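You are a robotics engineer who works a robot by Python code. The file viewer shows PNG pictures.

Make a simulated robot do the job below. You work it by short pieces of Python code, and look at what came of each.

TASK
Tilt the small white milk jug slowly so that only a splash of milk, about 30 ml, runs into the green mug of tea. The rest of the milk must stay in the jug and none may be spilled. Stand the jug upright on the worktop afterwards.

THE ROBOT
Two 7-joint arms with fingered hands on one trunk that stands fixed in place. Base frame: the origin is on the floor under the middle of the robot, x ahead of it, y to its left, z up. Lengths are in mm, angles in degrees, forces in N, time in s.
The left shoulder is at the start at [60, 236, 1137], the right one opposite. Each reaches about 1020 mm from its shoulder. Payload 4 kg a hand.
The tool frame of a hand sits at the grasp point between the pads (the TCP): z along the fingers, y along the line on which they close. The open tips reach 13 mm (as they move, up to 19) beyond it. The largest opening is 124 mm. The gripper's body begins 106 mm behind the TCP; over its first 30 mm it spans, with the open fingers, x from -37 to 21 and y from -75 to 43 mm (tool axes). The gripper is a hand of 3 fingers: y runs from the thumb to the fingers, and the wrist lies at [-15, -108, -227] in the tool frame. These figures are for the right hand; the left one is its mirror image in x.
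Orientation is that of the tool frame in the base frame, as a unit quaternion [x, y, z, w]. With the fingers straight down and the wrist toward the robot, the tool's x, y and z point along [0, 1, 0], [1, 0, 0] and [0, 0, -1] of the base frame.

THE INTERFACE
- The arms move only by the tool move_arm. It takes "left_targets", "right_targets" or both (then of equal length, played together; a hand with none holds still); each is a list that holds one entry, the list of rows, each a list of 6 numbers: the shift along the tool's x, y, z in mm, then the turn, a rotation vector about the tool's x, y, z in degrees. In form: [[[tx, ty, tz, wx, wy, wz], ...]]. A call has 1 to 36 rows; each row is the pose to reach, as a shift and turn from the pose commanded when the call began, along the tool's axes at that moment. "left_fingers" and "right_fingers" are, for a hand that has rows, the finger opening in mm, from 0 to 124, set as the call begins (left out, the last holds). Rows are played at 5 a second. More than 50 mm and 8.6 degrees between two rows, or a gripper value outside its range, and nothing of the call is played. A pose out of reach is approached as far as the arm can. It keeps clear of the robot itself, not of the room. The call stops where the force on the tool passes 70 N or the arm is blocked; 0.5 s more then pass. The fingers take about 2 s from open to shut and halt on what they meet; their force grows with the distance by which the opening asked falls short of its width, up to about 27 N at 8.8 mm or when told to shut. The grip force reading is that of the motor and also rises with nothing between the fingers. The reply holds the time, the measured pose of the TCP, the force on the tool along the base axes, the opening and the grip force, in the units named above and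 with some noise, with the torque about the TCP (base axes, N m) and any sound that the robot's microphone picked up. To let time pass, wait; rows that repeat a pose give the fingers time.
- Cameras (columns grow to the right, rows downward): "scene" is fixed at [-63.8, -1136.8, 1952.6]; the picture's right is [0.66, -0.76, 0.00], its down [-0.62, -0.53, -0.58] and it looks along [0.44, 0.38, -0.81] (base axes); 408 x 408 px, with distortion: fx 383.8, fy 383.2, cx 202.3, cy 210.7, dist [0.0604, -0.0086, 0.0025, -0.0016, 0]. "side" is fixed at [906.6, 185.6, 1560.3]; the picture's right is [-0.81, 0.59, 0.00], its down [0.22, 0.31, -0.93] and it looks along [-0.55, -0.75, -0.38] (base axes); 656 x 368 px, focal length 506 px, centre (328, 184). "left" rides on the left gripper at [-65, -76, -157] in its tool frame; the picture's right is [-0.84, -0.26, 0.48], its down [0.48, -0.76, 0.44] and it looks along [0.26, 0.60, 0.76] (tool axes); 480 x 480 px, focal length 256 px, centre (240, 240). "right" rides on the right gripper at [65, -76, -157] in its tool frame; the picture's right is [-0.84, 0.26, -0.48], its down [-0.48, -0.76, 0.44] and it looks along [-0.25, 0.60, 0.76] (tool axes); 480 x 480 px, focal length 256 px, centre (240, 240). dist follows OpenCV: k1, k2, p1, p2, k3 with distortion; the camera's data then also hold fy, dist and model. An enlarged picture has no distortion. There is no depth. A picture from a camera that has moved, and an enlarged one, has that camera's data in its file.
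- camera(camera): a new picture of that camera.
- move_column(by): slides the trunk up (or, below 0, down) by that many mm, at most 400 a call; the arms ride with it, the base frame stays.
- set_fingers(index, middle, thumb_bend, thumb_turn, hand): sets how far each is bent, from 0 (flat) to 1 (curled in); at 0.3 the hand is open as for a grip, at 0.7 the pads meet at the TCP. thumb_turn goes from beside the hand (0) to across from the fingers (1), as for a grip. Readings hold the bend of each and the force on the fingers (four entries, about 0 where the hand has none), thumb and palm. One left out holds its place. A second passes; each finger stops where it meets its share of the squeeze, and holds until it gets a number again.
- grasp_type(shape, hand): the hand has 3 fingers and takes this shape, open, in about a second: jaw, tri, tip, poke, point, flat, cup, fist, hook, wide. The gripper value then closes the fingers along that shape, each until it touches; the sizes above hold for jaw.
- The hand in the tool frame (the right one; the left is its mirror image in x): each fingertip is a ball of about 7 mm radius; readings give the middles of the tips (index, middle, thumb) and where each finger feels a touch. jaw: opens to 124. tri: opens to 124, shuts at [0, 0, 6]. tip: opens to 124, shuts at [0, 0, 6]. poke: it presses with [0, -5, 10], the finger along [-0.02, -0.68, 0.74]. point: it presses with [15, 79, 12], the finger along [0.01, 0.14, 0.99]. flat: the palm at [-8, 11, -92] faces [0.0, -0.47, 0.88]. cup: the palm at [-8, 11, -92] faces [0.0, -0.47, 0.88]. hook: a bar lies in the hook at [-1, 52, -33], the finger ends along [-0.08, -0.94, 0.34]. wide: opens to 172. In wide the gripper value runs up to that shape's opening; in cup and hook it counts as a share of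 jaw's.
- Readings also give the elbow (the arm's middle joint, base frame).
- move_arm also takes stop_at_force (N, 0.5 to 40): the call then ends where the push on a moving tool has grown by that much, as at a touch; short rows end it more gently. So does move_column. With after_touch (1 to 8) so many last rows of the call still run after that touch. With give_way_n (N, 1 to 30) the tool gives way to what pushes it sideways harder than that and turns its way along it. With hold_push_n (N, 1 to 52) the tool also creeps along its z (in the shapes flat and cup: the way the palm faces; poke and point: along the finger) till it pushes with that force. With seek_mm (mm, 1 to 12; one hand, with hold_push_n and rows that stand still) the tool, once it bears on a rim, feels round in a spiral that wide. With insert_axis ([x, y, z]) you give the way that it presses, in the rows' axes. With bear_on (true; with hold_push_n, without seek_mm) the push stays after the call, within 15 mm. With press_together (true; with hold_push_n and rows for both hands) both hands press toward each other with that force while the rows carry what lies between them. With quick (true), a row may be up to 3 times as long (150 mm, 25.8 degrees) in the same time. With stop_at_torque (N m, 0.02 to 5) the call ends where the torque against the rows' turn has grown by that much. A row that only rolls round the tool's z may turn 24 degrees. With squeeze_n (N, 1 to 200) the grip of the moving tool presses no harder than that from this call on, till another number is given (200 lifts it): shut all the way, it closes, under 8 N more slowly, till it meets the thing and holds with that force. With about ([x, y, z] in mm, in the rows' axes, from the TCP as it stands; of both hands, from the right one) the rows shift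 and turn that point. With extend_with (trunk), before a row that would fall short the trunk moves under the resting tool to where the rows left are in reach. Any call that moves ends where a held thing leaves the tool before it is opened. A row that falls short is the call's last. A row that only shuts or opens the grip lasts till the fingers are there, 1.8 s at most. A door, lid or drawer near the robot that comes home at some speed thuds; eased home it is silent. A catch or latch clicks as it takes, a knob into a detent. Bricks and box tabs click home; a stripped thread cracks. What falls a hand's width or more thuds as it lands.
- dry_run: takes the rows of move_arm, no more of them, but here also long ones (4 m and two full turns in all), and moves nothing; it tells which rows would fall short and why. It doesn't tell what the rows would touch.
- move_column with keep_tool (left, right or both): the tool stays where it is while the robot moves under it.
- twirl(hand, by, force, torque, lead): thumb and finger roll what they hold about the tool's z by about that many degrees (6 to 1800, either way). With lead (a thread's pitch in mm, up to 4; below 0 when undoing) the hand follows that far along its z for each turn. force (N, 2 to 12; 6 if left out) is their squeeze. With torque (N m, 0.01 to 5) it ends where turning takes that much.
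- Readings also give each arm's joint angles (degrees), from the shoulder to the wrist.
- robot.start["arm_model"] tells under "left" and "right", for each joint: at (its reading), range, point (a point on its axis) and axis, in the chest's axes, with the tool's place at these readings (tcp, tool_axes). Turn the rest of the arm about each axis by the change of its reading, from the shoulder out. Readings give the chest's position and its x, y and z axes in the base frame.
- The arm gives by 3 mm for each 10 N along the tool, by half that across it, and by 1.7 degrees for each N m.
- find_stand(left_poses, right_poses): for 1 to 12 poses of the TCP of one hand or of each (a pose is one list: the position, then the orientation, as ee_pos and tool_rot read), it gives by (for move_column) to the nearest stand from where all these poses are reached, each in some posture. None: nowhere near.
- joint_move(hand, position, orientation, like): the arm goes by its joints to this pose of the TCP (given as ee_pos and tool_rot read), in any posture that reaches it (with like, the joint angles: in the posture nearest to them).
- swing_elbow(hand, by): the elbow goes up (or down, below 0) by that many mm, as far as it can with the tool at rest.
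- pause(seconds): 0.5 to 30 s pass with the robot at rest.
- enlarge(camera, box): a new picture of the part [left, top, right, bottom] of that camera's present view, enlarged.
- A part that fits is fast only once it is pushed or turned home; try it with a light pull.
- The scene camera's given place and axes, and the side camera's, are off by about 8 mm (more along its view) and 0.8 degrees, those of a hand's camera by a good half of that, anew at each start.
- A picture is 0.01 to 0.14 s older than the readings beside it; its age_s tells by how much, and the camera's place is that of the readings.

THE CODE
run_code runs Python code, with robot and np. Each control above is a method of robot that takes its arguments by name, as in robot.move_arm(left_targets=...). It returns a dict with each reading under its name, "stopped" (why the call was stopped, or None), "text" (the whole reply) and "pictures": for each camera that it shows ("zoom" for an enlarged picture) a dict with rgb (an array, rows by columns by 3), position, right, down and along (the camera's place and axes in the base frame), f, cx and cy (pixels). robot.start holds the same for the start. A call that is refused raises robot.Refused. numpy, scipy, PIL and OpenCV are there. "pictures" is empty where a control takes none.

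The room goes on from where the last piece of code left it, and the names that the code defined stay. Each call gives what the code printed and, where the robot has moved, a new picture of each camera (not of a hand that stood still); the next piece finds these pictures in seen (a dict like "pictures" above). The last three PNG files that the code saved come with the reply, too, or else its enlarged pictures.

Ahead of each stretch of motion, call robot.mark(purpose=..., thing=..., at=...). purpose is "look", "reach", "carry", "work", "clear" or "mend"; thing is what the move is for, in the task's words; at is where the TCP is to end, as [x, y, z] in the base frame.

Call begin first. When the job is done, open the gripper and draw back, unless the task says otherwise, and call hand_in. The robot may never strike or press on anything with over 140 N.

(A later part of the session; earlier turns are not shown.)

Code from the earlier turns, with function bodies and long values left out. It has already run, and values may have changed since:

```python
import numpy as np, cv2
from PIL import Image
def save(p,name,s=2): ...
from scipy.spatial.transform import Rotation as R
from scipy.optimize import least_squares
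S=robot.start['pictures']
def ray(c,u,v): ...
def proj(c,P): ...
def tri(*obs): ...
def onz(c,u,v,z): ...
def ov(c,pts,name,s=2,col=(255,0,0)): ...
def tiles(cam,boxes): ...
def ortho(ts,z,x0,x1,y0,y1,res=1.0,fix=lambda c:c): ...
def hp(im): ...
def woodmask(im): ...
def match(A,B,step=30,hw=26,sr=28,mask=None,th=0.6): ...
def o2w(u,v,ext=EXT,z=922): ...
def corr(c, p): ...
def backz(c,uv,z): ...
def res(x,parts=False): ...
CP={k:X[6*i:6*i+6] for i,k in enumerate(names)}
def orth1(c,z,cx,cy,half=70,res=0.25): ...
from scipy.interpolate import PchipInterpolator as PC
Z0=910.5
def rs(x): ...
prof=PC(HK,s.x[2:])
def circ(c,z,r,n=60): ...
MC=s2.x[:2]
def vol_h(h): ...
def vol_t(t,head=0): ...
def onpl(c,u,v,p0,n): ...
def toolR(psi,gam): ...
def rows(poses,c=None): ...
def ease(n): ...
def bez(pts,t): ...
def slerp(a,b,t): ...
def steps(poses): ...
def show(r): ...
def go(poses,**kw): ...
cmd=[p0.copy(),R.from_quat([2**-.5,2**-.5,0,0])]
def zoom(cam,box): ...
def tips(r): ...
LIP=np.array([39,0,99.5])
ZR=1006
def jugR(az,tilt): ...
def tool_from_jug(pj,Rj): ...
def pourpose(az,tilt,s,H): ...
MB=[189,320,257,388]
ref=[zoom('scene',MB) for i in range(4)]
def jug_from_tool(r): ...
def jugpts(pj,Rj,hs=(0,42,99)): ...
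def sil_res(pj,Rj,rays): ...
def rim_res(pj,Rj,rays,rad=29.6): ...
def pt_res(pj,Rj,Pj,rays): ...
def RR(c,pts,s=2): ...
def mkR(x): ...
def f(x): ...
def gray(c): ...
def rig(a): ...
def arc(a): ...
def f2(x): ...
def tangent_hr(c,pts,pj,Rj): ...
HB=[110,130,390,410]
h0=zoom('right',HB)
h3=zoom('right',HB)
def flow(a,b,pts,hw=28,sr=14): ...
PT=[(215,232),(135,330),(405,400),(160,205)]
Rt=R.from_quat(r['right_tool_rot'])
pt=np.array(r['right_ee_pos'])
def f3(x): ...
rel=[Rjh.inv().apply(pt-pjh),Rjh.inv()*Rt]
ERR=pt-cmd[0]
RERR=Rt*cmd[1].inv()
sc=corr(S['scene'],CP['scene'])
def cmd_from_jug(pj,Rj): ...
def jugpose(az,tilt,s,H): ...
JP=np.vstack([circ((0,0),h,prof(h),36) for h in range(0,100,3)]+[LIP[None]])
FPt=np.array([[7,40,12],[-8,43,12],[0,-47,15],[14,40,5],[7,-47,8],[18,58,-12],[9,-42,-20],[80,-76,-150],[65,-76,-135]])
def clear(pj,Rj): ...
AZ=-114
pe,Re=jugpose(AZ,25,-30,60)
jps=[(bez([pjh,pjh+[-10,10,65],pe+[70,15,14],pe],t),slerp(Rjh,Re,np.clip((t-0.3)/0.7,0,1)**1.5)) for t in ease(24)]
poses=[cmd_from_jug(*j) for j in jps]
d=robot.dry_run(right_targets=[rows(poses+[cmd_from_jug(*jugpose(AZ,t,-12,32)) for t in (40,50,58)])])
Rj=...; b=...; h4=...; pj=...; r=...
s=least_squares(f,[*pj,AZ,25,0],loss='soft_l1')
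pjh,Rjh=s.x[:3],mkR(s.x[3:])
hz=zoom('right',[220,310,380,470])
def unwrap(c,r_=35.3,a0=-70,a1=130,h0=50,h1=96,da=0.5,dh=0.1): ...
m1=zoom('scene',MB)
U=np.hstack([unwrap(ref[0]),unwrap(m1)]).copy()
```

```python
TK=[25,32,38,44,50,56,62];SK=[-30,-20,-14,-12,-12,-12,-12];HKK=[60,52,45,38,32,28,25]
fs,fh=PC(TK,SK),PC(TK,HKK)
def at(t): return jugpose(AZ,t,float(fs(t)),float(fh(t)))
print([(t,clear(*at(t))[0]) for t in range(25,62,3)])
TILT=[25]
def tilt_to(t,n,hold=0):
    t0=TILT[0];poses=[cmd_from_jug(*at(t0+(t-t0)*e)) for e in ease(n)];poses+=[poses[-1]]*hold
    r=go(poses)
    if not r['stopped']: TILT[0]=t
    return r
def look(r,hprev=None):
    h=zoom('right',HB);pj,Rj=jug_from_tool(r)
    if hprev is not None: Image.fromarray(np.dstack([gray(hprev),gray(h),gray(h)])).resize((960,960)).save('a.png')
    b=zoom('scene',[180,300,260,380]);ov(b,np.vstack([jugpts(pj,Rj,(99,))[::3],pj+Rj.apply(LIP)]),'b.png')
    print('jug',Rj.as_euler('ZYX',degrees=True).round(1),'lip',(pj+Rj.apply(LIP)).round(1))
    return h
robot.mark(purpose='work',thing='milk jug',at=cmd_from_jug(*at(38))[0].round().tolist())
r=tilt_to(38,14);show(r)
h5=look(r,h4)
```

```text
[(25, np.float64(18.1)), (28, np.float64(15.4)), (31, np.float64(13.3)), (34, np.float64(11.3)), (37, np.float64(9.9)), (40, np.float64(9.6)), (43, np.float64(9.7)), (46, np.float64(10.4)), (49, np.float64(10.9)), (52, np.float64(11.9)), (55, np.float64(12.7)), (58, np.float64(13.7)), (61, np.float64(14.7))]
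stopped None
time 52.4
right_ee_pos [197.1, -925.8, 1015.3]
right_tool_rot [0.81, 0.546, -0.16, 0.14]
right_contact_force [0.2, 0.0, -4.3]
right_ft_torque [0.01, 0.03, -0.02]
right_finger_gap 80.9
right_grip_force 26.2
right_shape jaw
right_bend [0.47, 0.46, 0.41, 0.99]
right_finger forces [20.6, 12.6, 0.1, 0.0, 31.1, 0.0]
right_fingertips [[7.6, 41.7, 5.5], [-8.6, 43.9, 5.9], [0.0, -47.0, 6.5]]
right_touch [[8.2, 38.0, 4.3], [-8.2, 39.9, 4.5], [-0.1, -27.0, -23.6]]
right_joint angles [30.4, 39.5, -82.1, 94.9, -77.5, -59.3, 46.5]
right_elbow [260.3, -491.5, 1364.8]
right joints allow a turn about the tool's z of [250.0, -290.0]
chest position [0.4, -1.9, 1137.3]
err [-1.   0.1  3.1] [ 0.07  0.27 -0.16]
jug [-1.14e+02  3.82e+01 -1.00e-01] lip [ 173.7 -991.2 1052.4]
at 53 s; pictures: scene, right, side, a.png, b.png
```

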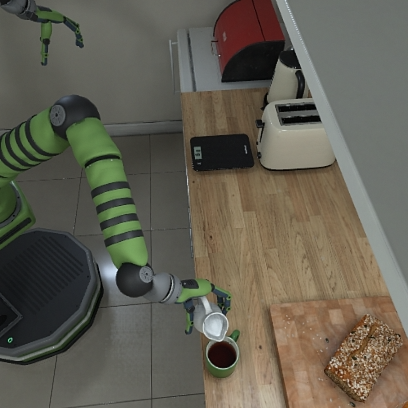

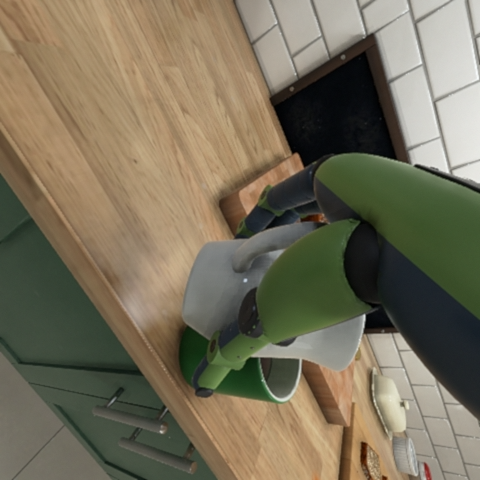

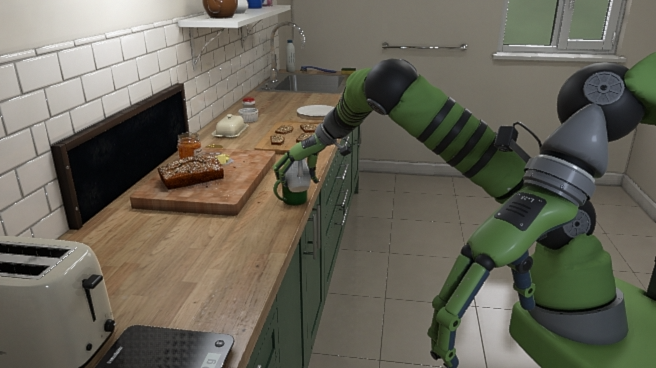

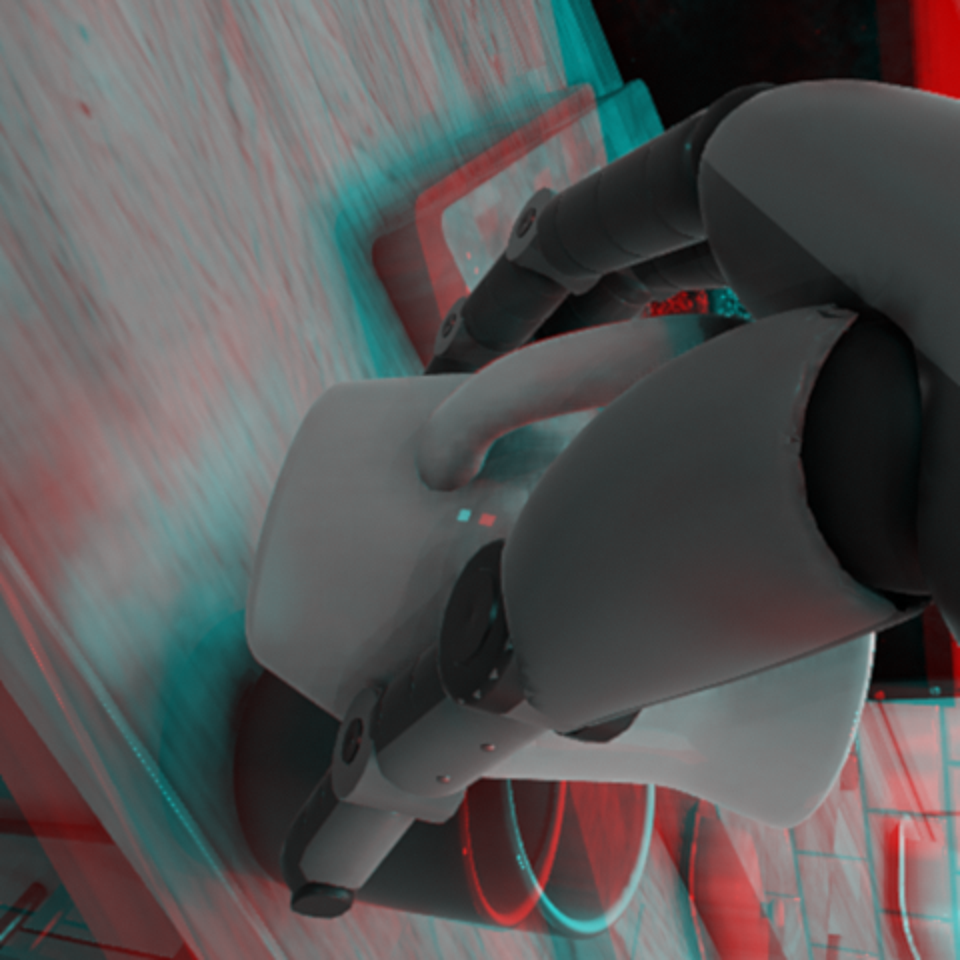

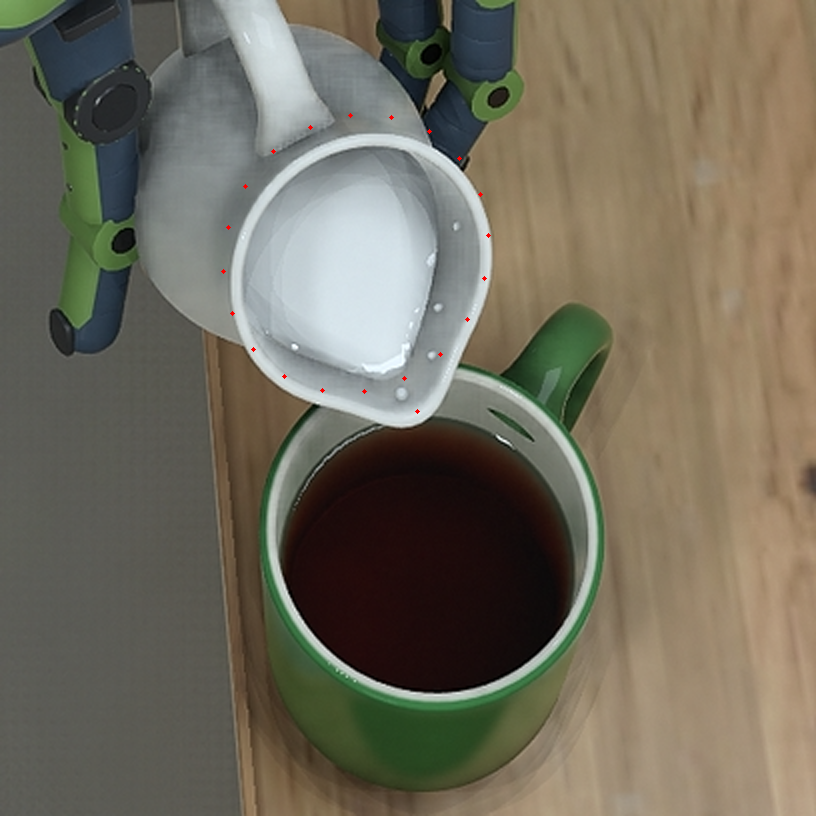

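```python
robot.mark(purpose='work',thing='milk jug',at=cmd_from_jug(*at(46))[0].round().tolist())
r=tilt_to(46,18,hold=6);show(r)
h6=look(r,h5)
def gauge(name='c.png'):
    m=zoom('scene',MB)
    U=np.hstack([unwrap(ref[0]),unwrap(m)]).copy()
    for h in range(55,96,5): U[int((96-h)*10),::8]=(255,0,0)
    save(U,name,1.6);return m
m2=gauge()
```

```text
stopped None
time 58.1
right_ee_pos [196.4, -922.9, 1015.4]
right_tool_rot [0.822, 0.55, -0.102, 0.108]
right_contact_force [0.8, -0.9, -3.5]
right_mean force [0.06, -0.04, -3.97]
right_ft_torque [0.04, 0.01, 0.02]
right_finger_gap 81.2
right_grip_force 25.6
right_shape jaw
right_bend [0.47, 0.46, 0.41, 1.0]
right_finger forces [20.5, 12.6, 0.0, 0.0, 30.9, 0.0]
right_fingertips [[7.6, 41.7, 5.5], [-8.6, 43.9, 5.9], [0.0, -47.0, 6.5]]
right_touch [[7.9, 38.2, 4.9], [-8.9, 39.3, 5.6], [0.4, -27.1, -23.2]]
right_joint angles [35.2, 40.2, -80.6, 89.5, -82.3, -65.8, 56.3]
right_elbow [252.5, -510.1, 1355.7]
right joints allow a turn about the tool's z of [240.0, -280.0]
chest position [0.3, -2.0, 1137.4]
err [-2.7  0.6  2.3] [-0.36 -0.01 -0.22]
jug [-113.7   45.9    0.5] lip [ 171.  -992.2 1042.9]
at 59 s; pictures: scene, right, side, a.png, b.png, c.png
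```

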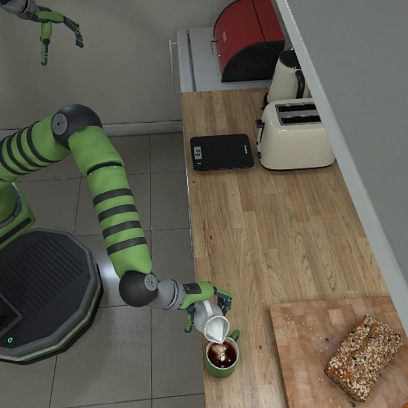

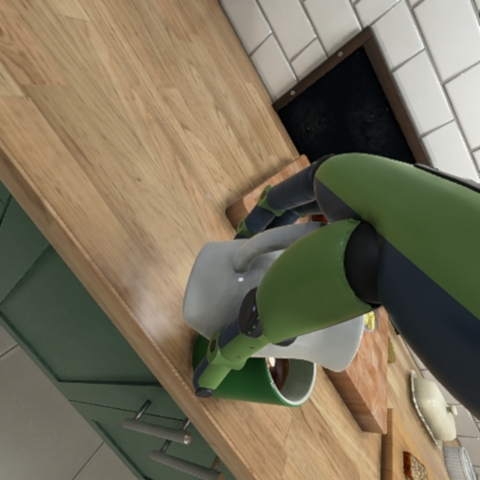

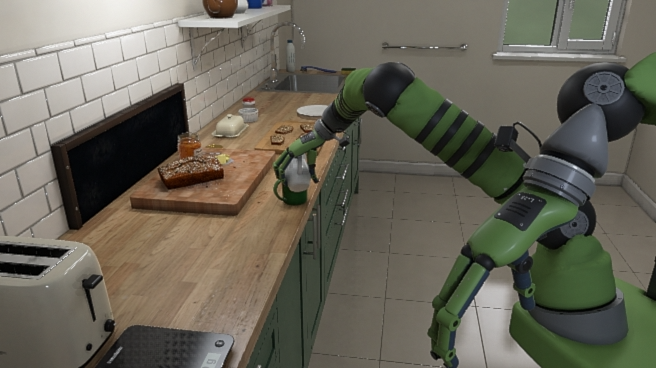

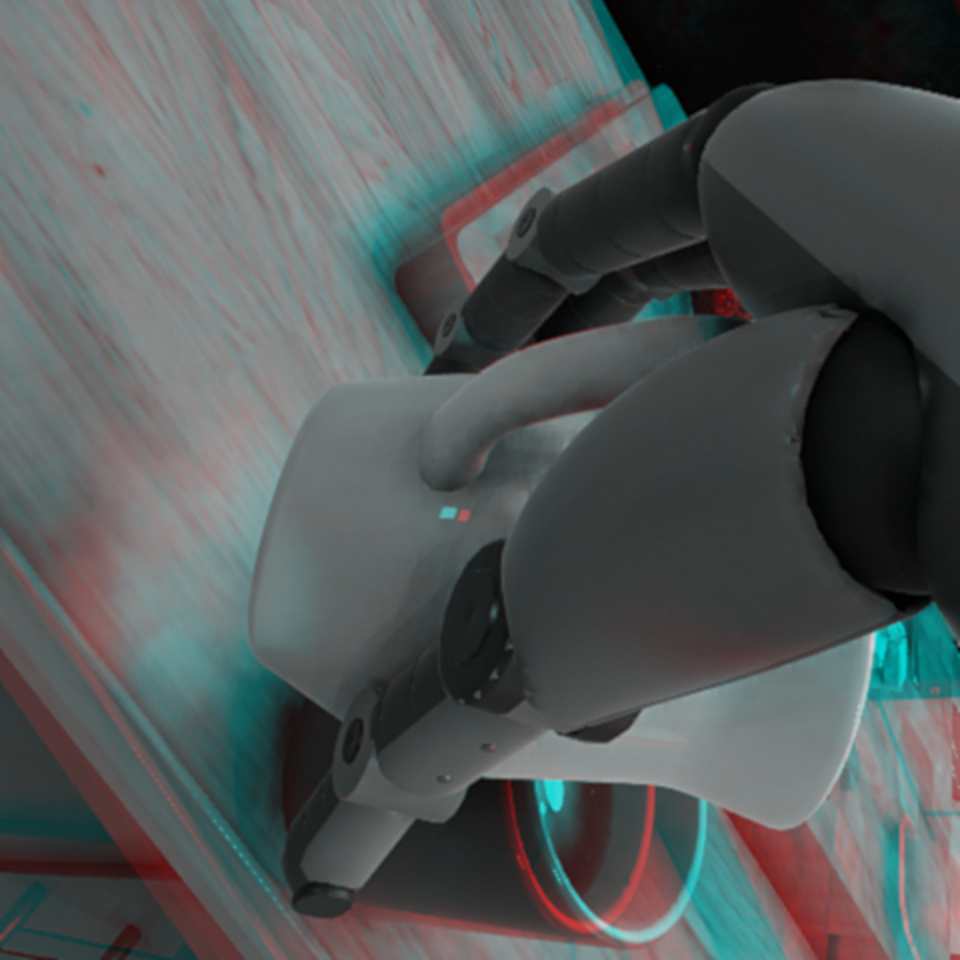

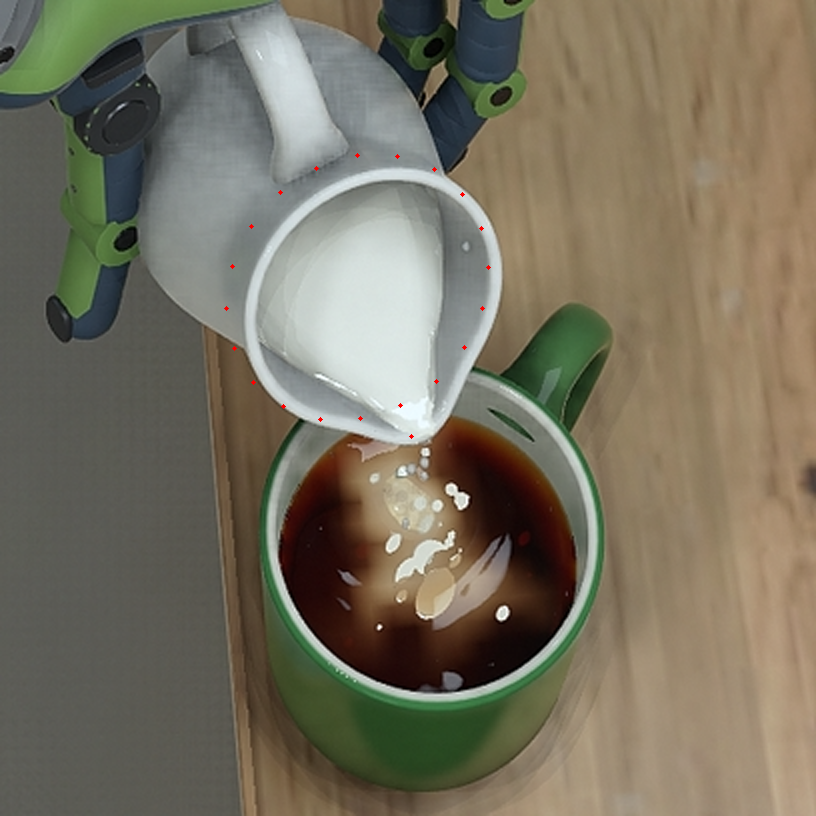

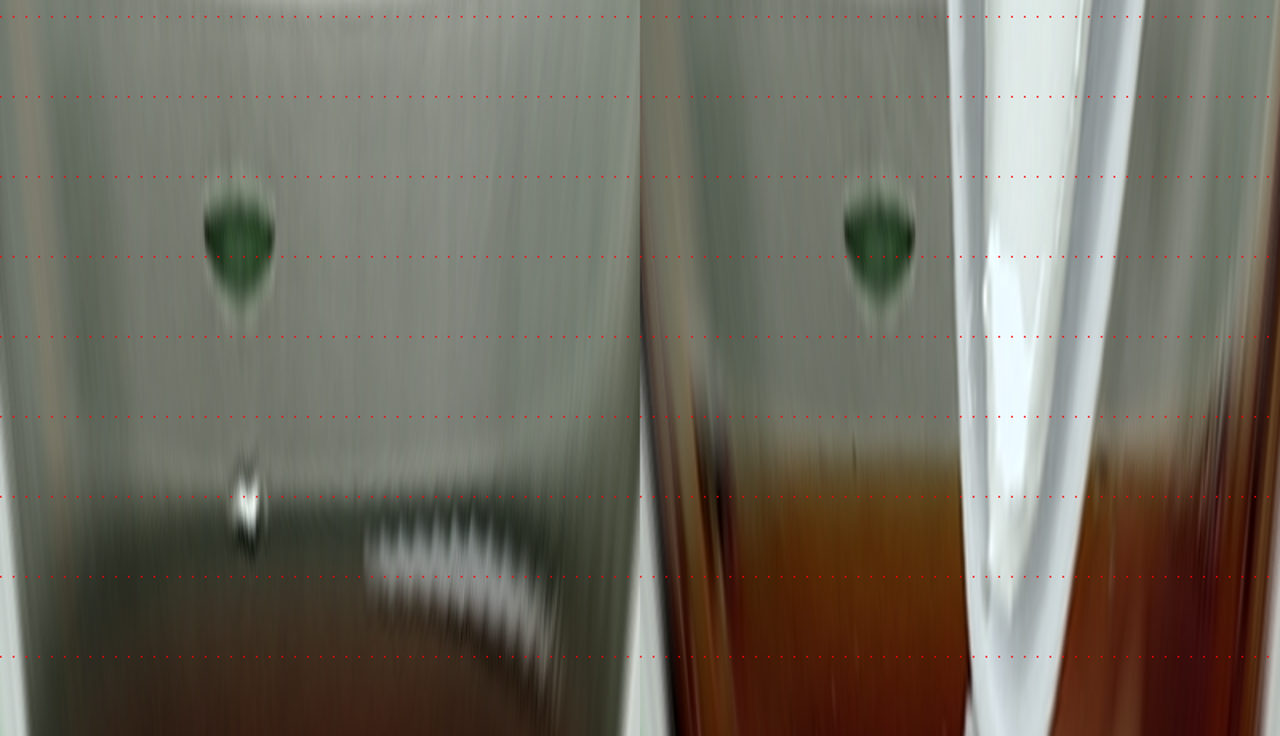

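```python
def level(c,a0=-20,a1=25,lo=60,hi=78):
    U=unwrap(c,a0=a0,a1=a1,h0=lo-2,h1=hi+2).astype(np.float32)
    hh_=np.arange(hi+2,lo-2,-0.1)[:U.shape[0]];B=U[...,2]
    g=-np.gradient(cv2.GaussianBlur(B,(0,0),4),axis=0)
    g[(hh_>hi)|(hh_<lo)]=0
    e=hh_[g.argmax(0)];return round(float(np.median(e)),2),round(float(np.std(e)),2)
print([level(c) for c in ref],level(m2))
m3=zoom('scene',MB);l3=level(m3);print(l3)
if l3[0]<68.8:
    robot.mark(purpose='work',thing='milk jug',at=cmd_from_jug(*at(49))[0].round().tolist())
    r=tilt_to(49,8,hold=8);show(r)
    h7=look(r,h6);m4=gauge();print(level(m4))
```

```text
[(64.8, 0.58), (64.8, 0.58), (64.8, 0.57), (64.8, 0.59)] (67.4, 0.11)
(68.6, 0.13)
stopped None
time 66.0
right_ee_pos [198.6, -921.7, 1017.0]
right_tool_rot [0.826, 0.551, -0.081, 0.091]
right_contact_force [-0.7, -0.3, -3.3]
right_mean force [-0.2, 0.08, -3.94]
right_ft_torque [0.04, 0.0, -0.02]
right_finger_gap 81.2
right_grip_force 26.5
right_shape jaw
right_bend [0.47, 0.46, 0.41, 1.0]
right_finger forces [20.4, 12.6, 0.0, 0.0, 30.9, 0.0]
right_fingertips [[7.6, 41.7, 5.5], [-8.6, 43.9, 5.9], [0.0, -47.0, 6.5]]
right_touch [[8.1, 37.8, 3.8], [-9.0, 39.8, 5.1], [0.7, -27.2, -22.4]]
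right_joint angles [37.0, 40.4, -79.7, 87.1, -84.4, -68.2, 60.3]
right_elbow [246.2, -517.9, 1351.4]
right joints allow a turn about the tool's z of [70.0, -280.0]
chest position [0.3, -2.0, 1137.4]
err [-1.   0.6  3. ] [-0.12  0.27 -0.32]
jug [-114.1   49.    -0. ] lip [ 172.7 -992.3 1040.4]
(71.5, 0.17)
at 67 s; pictures: scene, right, side, a.png, b.png, c.png
```

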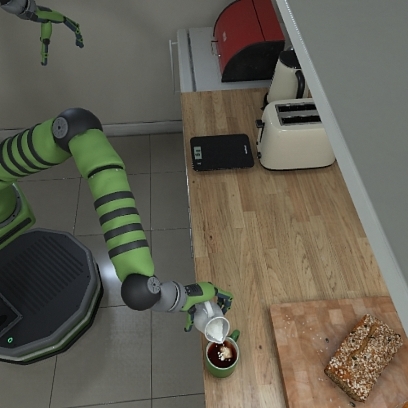

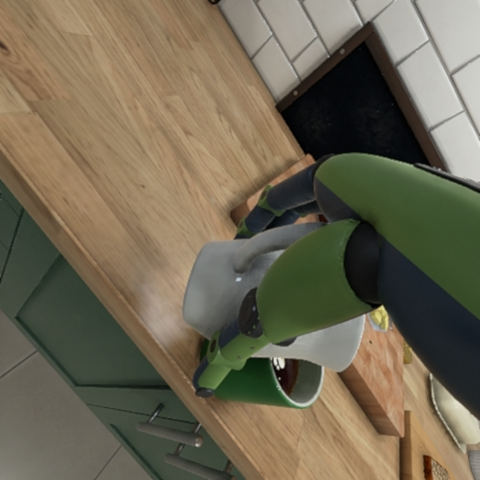

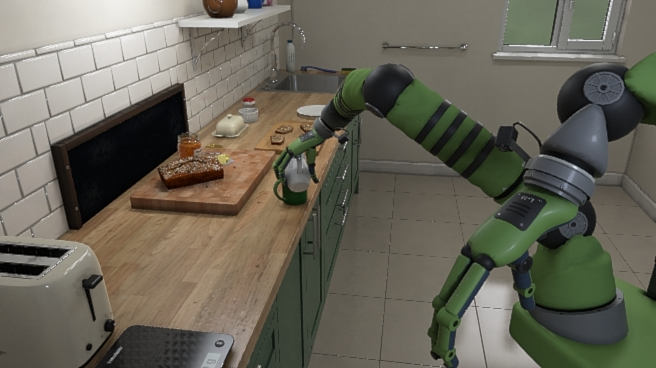

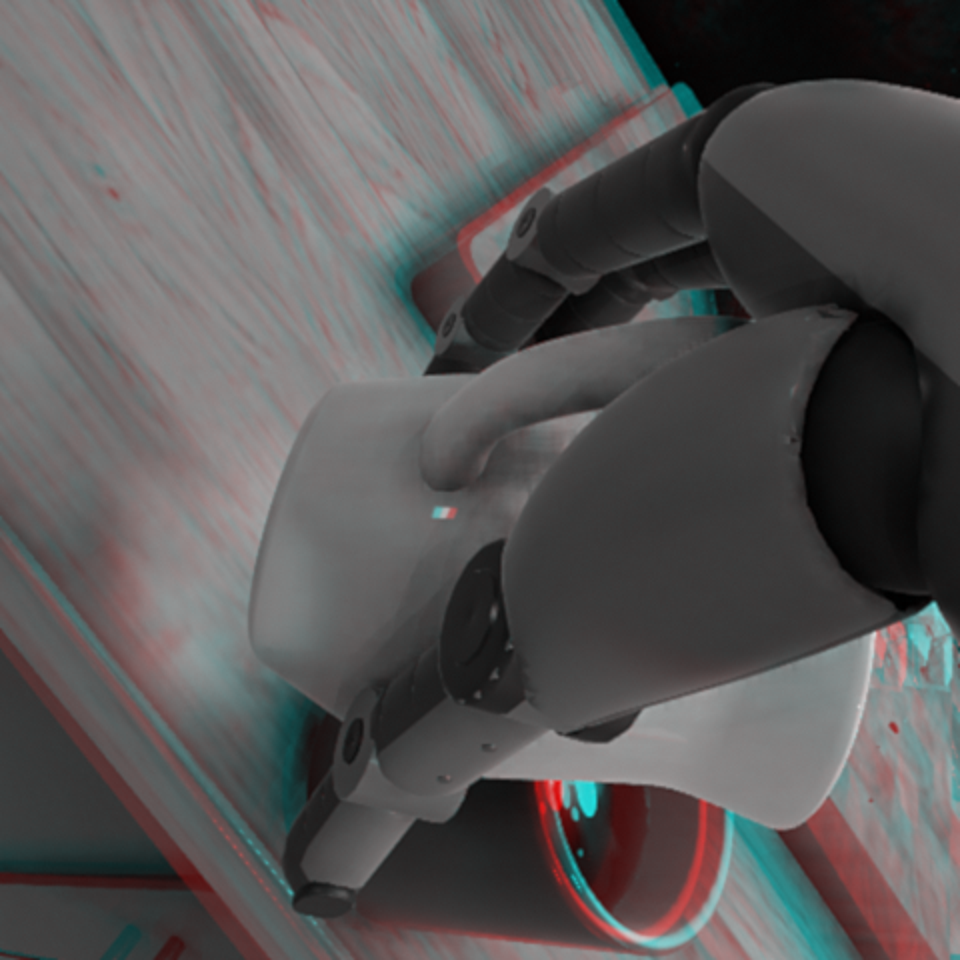

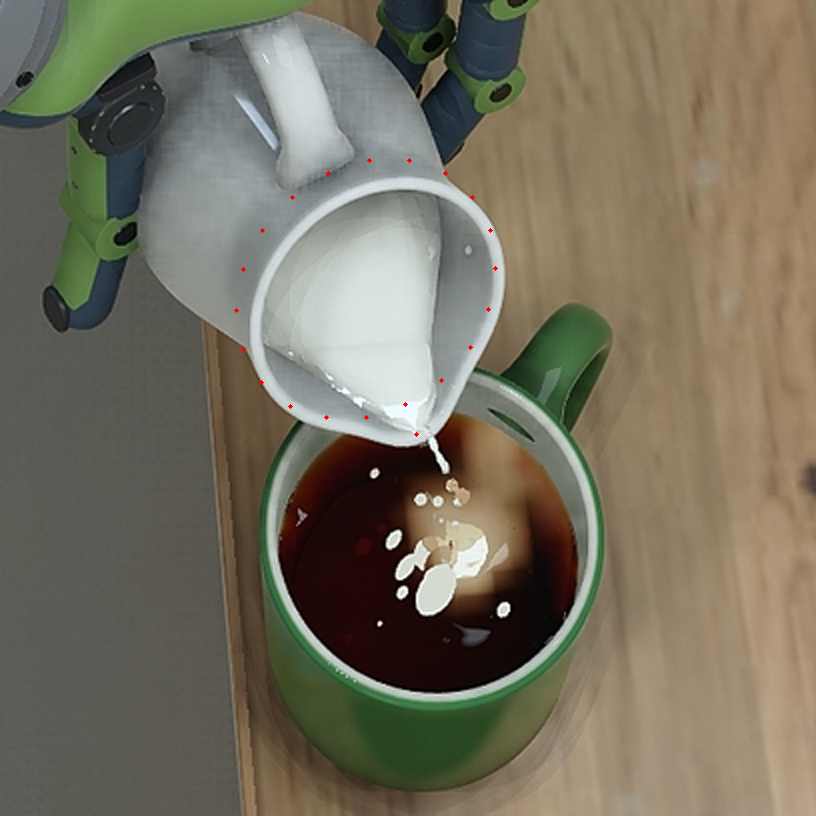

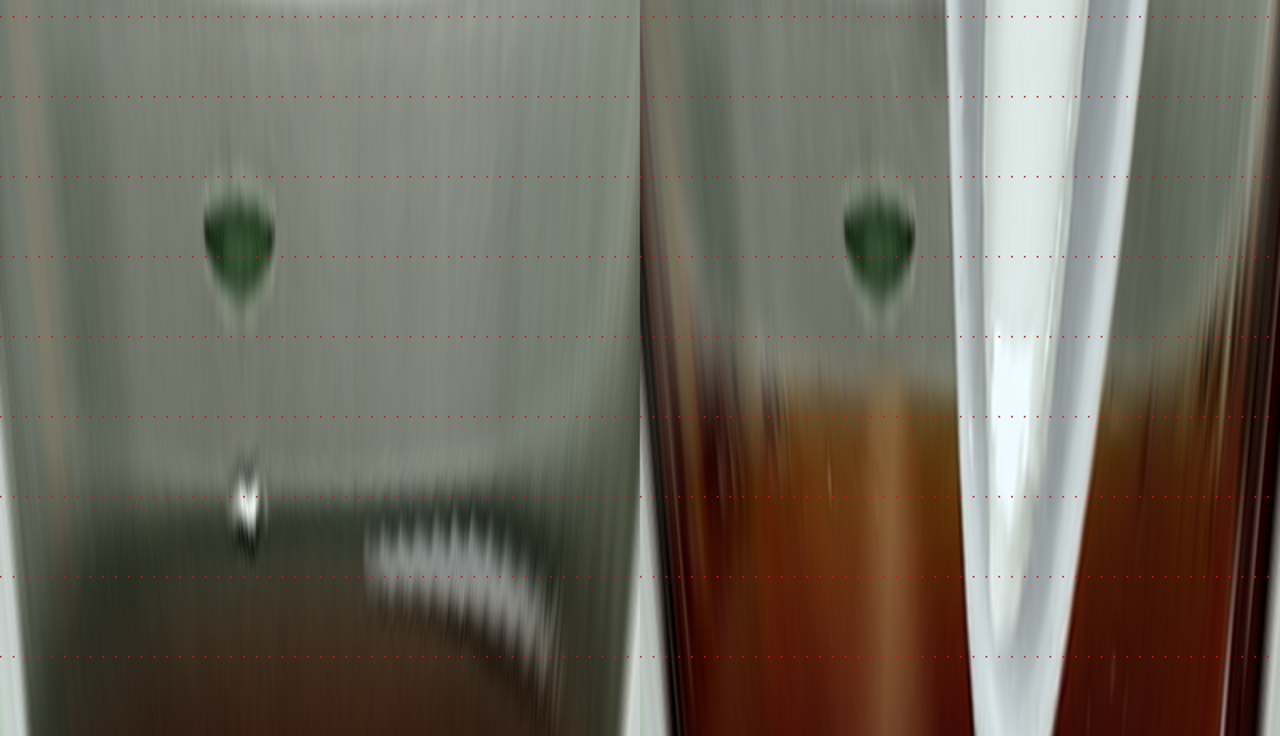

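```python
m5=zoom('scene',MB);l5=level(m5);print(l5)
if l5[0]<72.0:
    r=robot.pause(seconds=1.5);print(level(zoom('scene',MB)))
robot.mark(purpose='work',thing='milk jug',at=cmd_from_jug(*at(32))[0].round().tolist())
r=tilt_to(32,11);show(r)
h8=look(r,h7);m6=gauge();print(level(m6))
```

```text
(72.5, 0.21)
stopped None
time 73.0
right_ee_pos [196.3, -922.7, 1013.4]
right_tool_rot [0.799, 0.541, -0.2, 0.169]
right_contact_force [0.2, 0.2, -3.5]
right_ft_torque [0.01, 0.02, -0.01]
right_finger_gap 81.2
right_grip_force 26.1
right_shape jaw
right_bend [0.47, 0.46, 0.41, 1.0]
right_finger forces [20.3, 12.6, 0.0, 0.0, 30.8, 0.1]
right_fingertips [[7.6, 41.7, 5.5], [-8.6, 43.9, 5.9], [0.0, -47.0, 6.5]]
right_touch [[8.5, 37.2, 4.1], [-8.6, 40.5, 4.9], [0.1, -27.0, -23.2]]
right_joint angles [26.7, 39.5, -83.6, 99.4, -71.4, -55.7, 37.7]
right_elbow [274.7, -478.8, 1371.9]
right joints allow a turn about the tool's z of [250.0, -290.0]
chest position [0.4, -1.9, 1137.4]
err [-2.5  1.6  1.2] [ 0.09 -0.14 -0.04]
jug [-113.7   32.4    0.3] lip [ 174.5 -984.3 1057.4]
(71.7, 0.65)
at 74 s; pictures: scene, right, side, a.png, b.png, c.png
```

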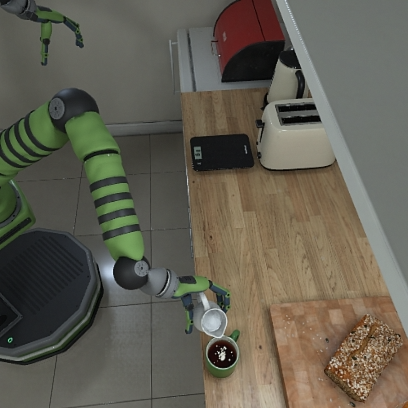

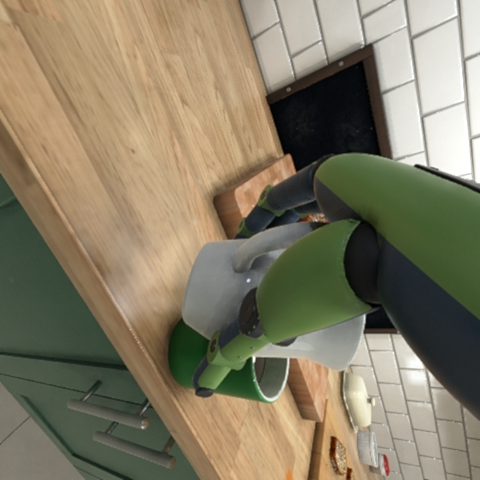

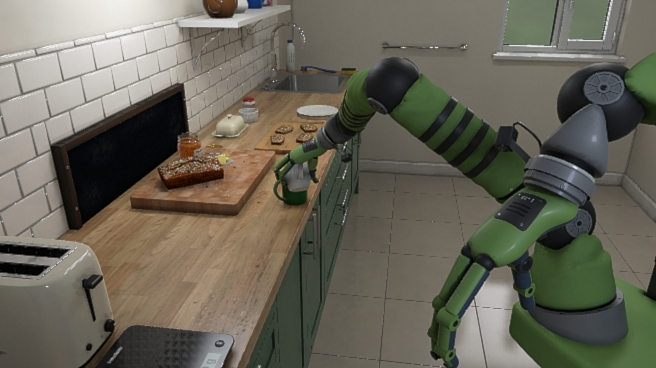

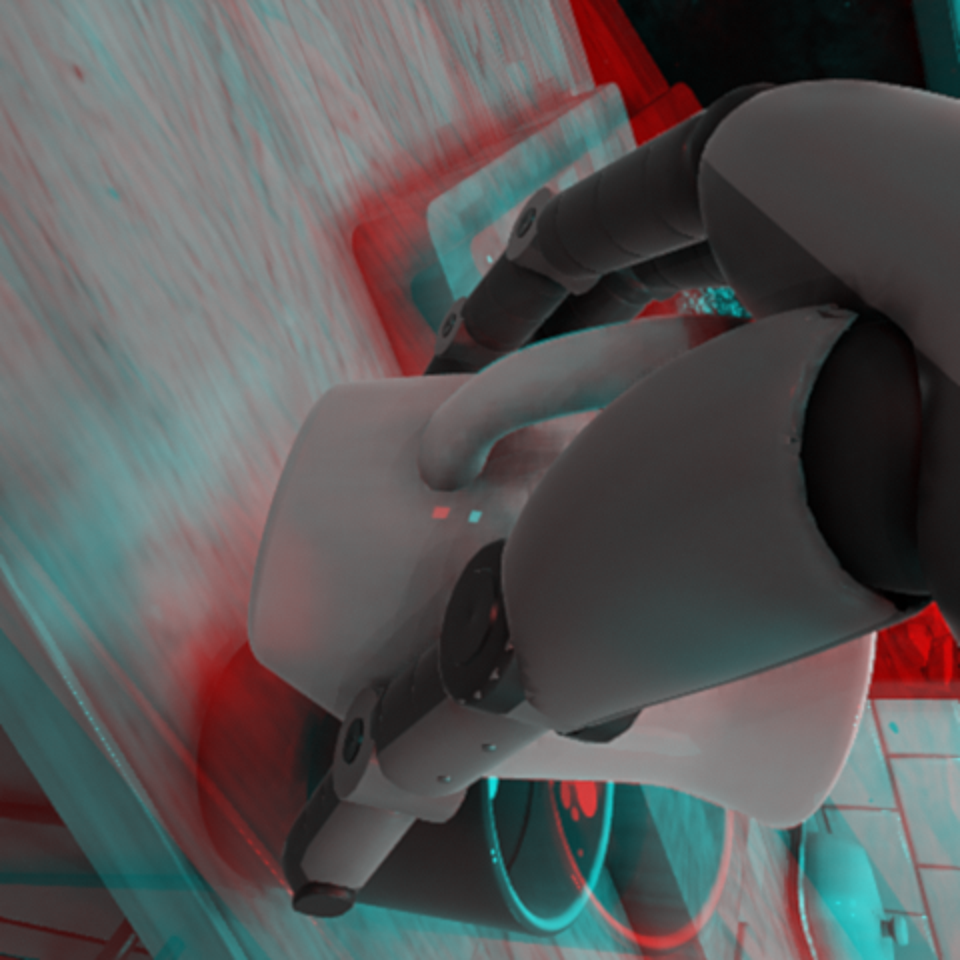

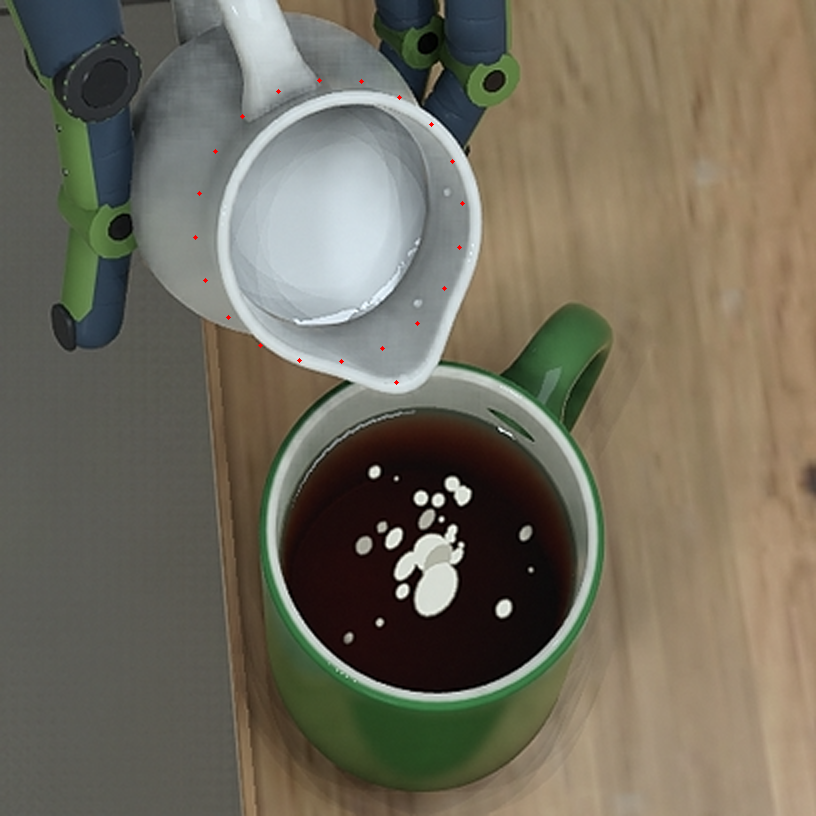

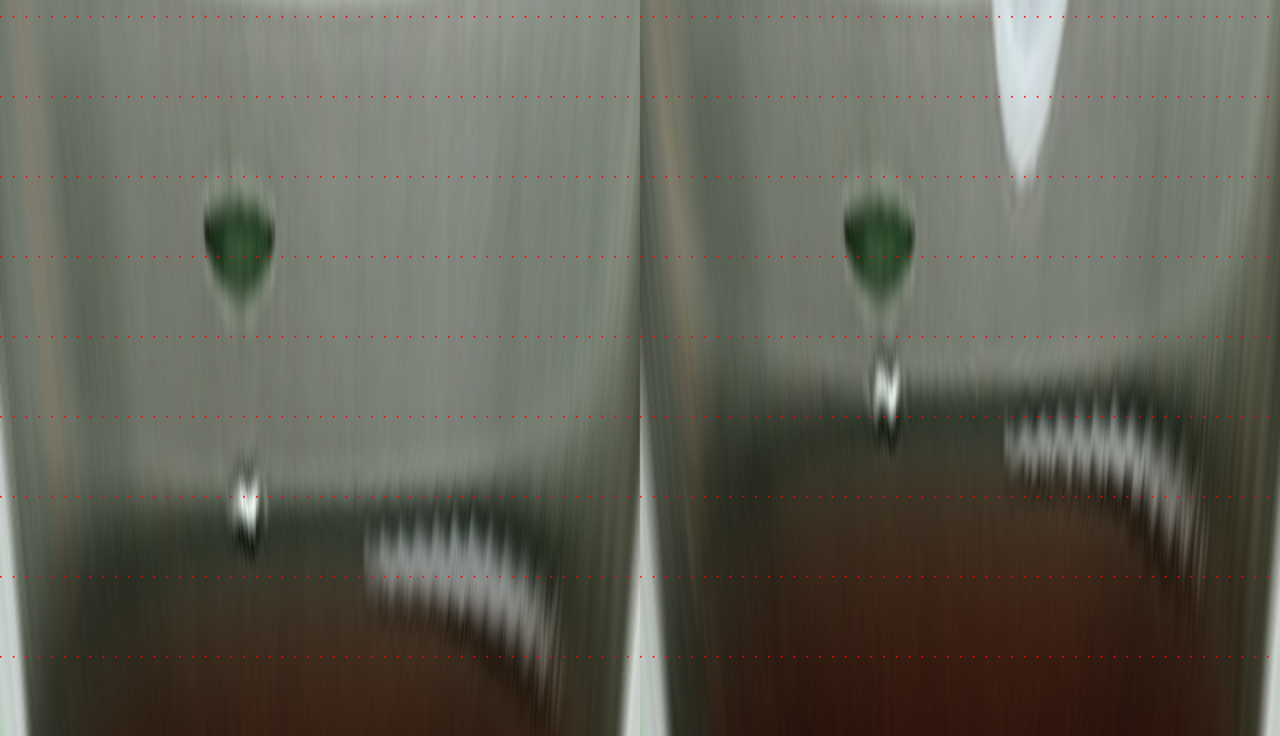

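```python
b=zoom('scene',[180,300,260,380]);pj,Rj=jug_from_tool(r)
silr=RR(b,[(133,170),(150,80),(200,30),(300,13),(360,35),(400,72),(150,255),(200,312),(245,332)])
rimr=RR(b,[(222,235),(238,175),(285,118),(345,96),(405,104),(455,145),(476,210),(470,265),(232,295),(262,340)])
tipr=RR(b,[(400,386)])
def f4(x): return np.r_[f(x),(x[2]-pj[2])/1.0]
s=least_squares(f4,[*pj,AZ,32,0],loss='soft_l1');print(s.x.round(1),s.fun.round(1));print(pj.round(1),Rj.as_euler('ZYX',degrees=True).round(1))
Image.fromarray(np.dstack([gray(h0),gray(h8),gray(h8)])).resize((960,960)).save('a.png')
```

```text
[ 213.5 -906.6  994.2 -118.2   34.9   -2. ] [-1.1  0.1  0.4 -0.1 -0.1 -0.5 -0.1  0.2  0.2  0.  -0.4 -0.1 -0.   0.4
  0.6  0.2  0.2  0.7  1.4  1.  -0.5  0.2  0. ]
[ 209.6 -905.6  994.2] [-113.7   32.4    0.3]
at 74 s; pictures: a.png
```

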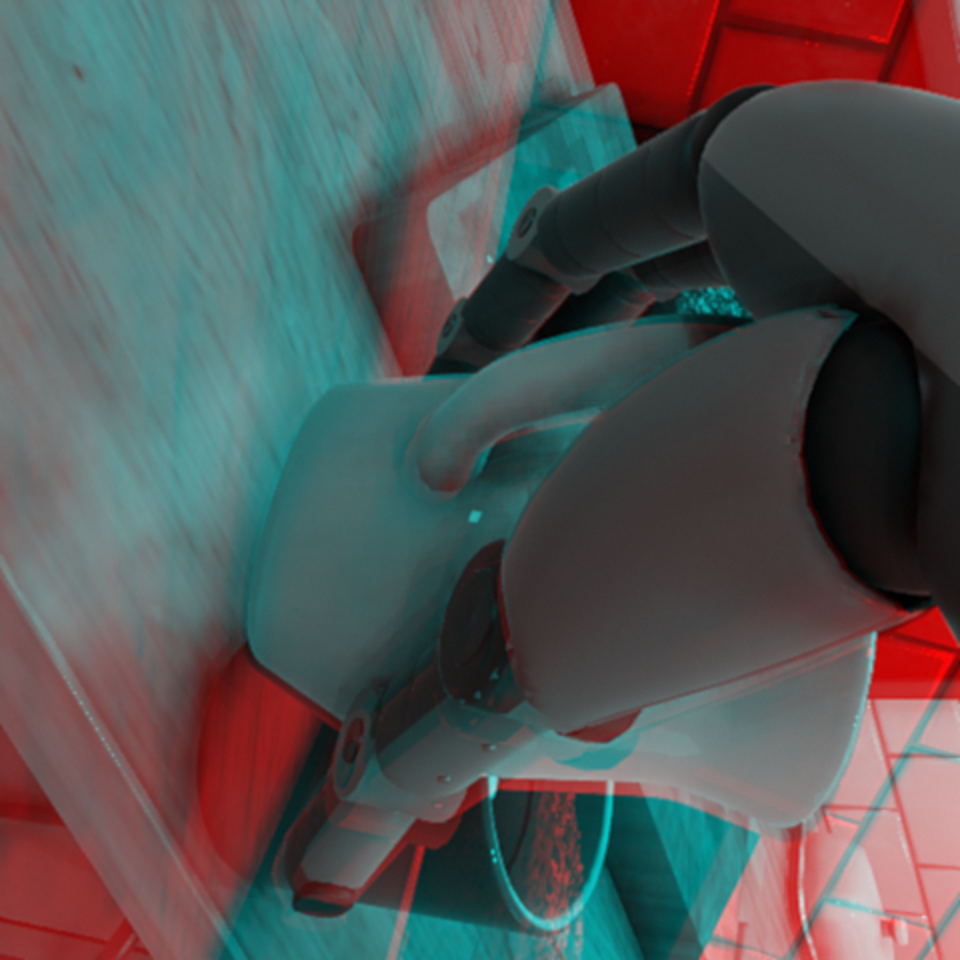

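```python
pjh,Rjh=s.x[:3],mkR(s.x[3:])
Rt=R.from_quat(r['right_tool_rot']);pt=np.array(r['right_ee_pos'])
rel=[Rjh.inv().apply(pt-pjh),Rjh.inv()*Rt];ERR=pt-cmd[0];RERR=Rt*cmd[1].inv()
pe=np.array([508,-1029,Z0+9]);Re=jugR(-124,0)
def sm(x): x=np.clip(x,0,1);return x*x*(3-2*x)
jps=[(bez([pjh,pjh+[45,40,14],pe+[-25,20,85],pe],t),slerp(Rjh,Re,sm(t/0.75))) for t in ease(25)]
print([tuple(map(float,clear(*j))) for j in jps[::2]])
poses=[cmd_from_jug(*j) for j in jps];print(steps(poses))
fin=cmd_from_jug(pe-[0,0,12],Re);print('cam h',(fin[0]+ERR+fin[1].apply([65,-76,-157]))[2]-Z0+3)
d=robot.dry_run(right_targets=[rows(poses+[fin])]);print(d['text'])
if 'every row' in d['text'] and min(min(clear(*j)) for j in jps)>7:
    robot.mark(purpose='carry',thing='milk jug',at=fin[0].round().tolist())
    r=go(poses);show(r)
    h9=zoom('right',HB);Image.fromarray(np.dstack([gray(h8),gray(h9),gray(h9)])).resize((960,960)).save('a.png')
    pj,Rj=jug_from_tool(r);print(pj,Rj.as_euler('ZYX',degrees=True))
    b=zoom('scene',[262,215,342,295]);ov(b,jugpts(pj,Rj,(0,38,99)),'b.png')
    c=zoom('side',[140,186,240,242]);ov(c,jugpts(pj,Rj,(0,38,99)),'c.png')
```

```text
[(13.0, 149.8), (18.2, 149.2), (28.2, 144.8), (43.2, 132.2), (66.4, 110.4), (88.5, 80.4), (122.9, 58.7), (162.6, 59.1), (197.3, 62.5), (221.8, 61.1), (235.4, 61.1), (241.1, 62.0), (242.5, 62.1)]
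(np.float64(27.533981506655564), np.float64(4.309960141028559))
cam h 34.562312029156374
every row is in reach
right fingertips at the last pose, as now bent (base frame): [[535.0, -1052.0, 927.0], [533.0, -1059.0, 942.0], [453.0, -1016.0, 933.0]]
stopped None
time 78.7
right_ee_pos [496.8, -1030.1, 947.7]
right_tool_rot [0.716, 0.442, -0.458, 0.287]
right_contact_force [0.4, -0.5, -3.9]
right_ft_torque [-0.01, 0.06, 0.03]
right_finger_gap 81.2
right_grip_force 26.0
right_shape jaw
right_bend [0.47, 0.46, 0.41, 1.0]
right_finger forces [19.8, 12.2, 0.0, 0.0, 30.0, 0.0]
right_fingertips [[8.4, 41.3, 6.0], [-9.7, 44.8, 6.1], [0.6, -46.2, 6.5]]
right_touch [[7.7, 37.6, 3.8], [-8.3, 41.6, 4.8], [1.3, -26.6, -23.2]]
right_joint angles [24.9, 74.4, -81.2, 57.3, -30.3, -3.9, 23.7]
right_elbow [392.9, -453.8, 1162.8]
right joints allow a turn about the tool's z of [70.0, -10.0]
chest position [2.7, -3.2, 1136.7]
err [-2.5  1.8  1.2] [-0.19  0.06 -0.16]
[  507.87426137 -1028.93429736   919.42738253] [-1.24125202e+02 -3.44813499e-01 -6.94174806e-03]
at 79 s; pictures: scene, right, side, a.png, b.png, c.png
```

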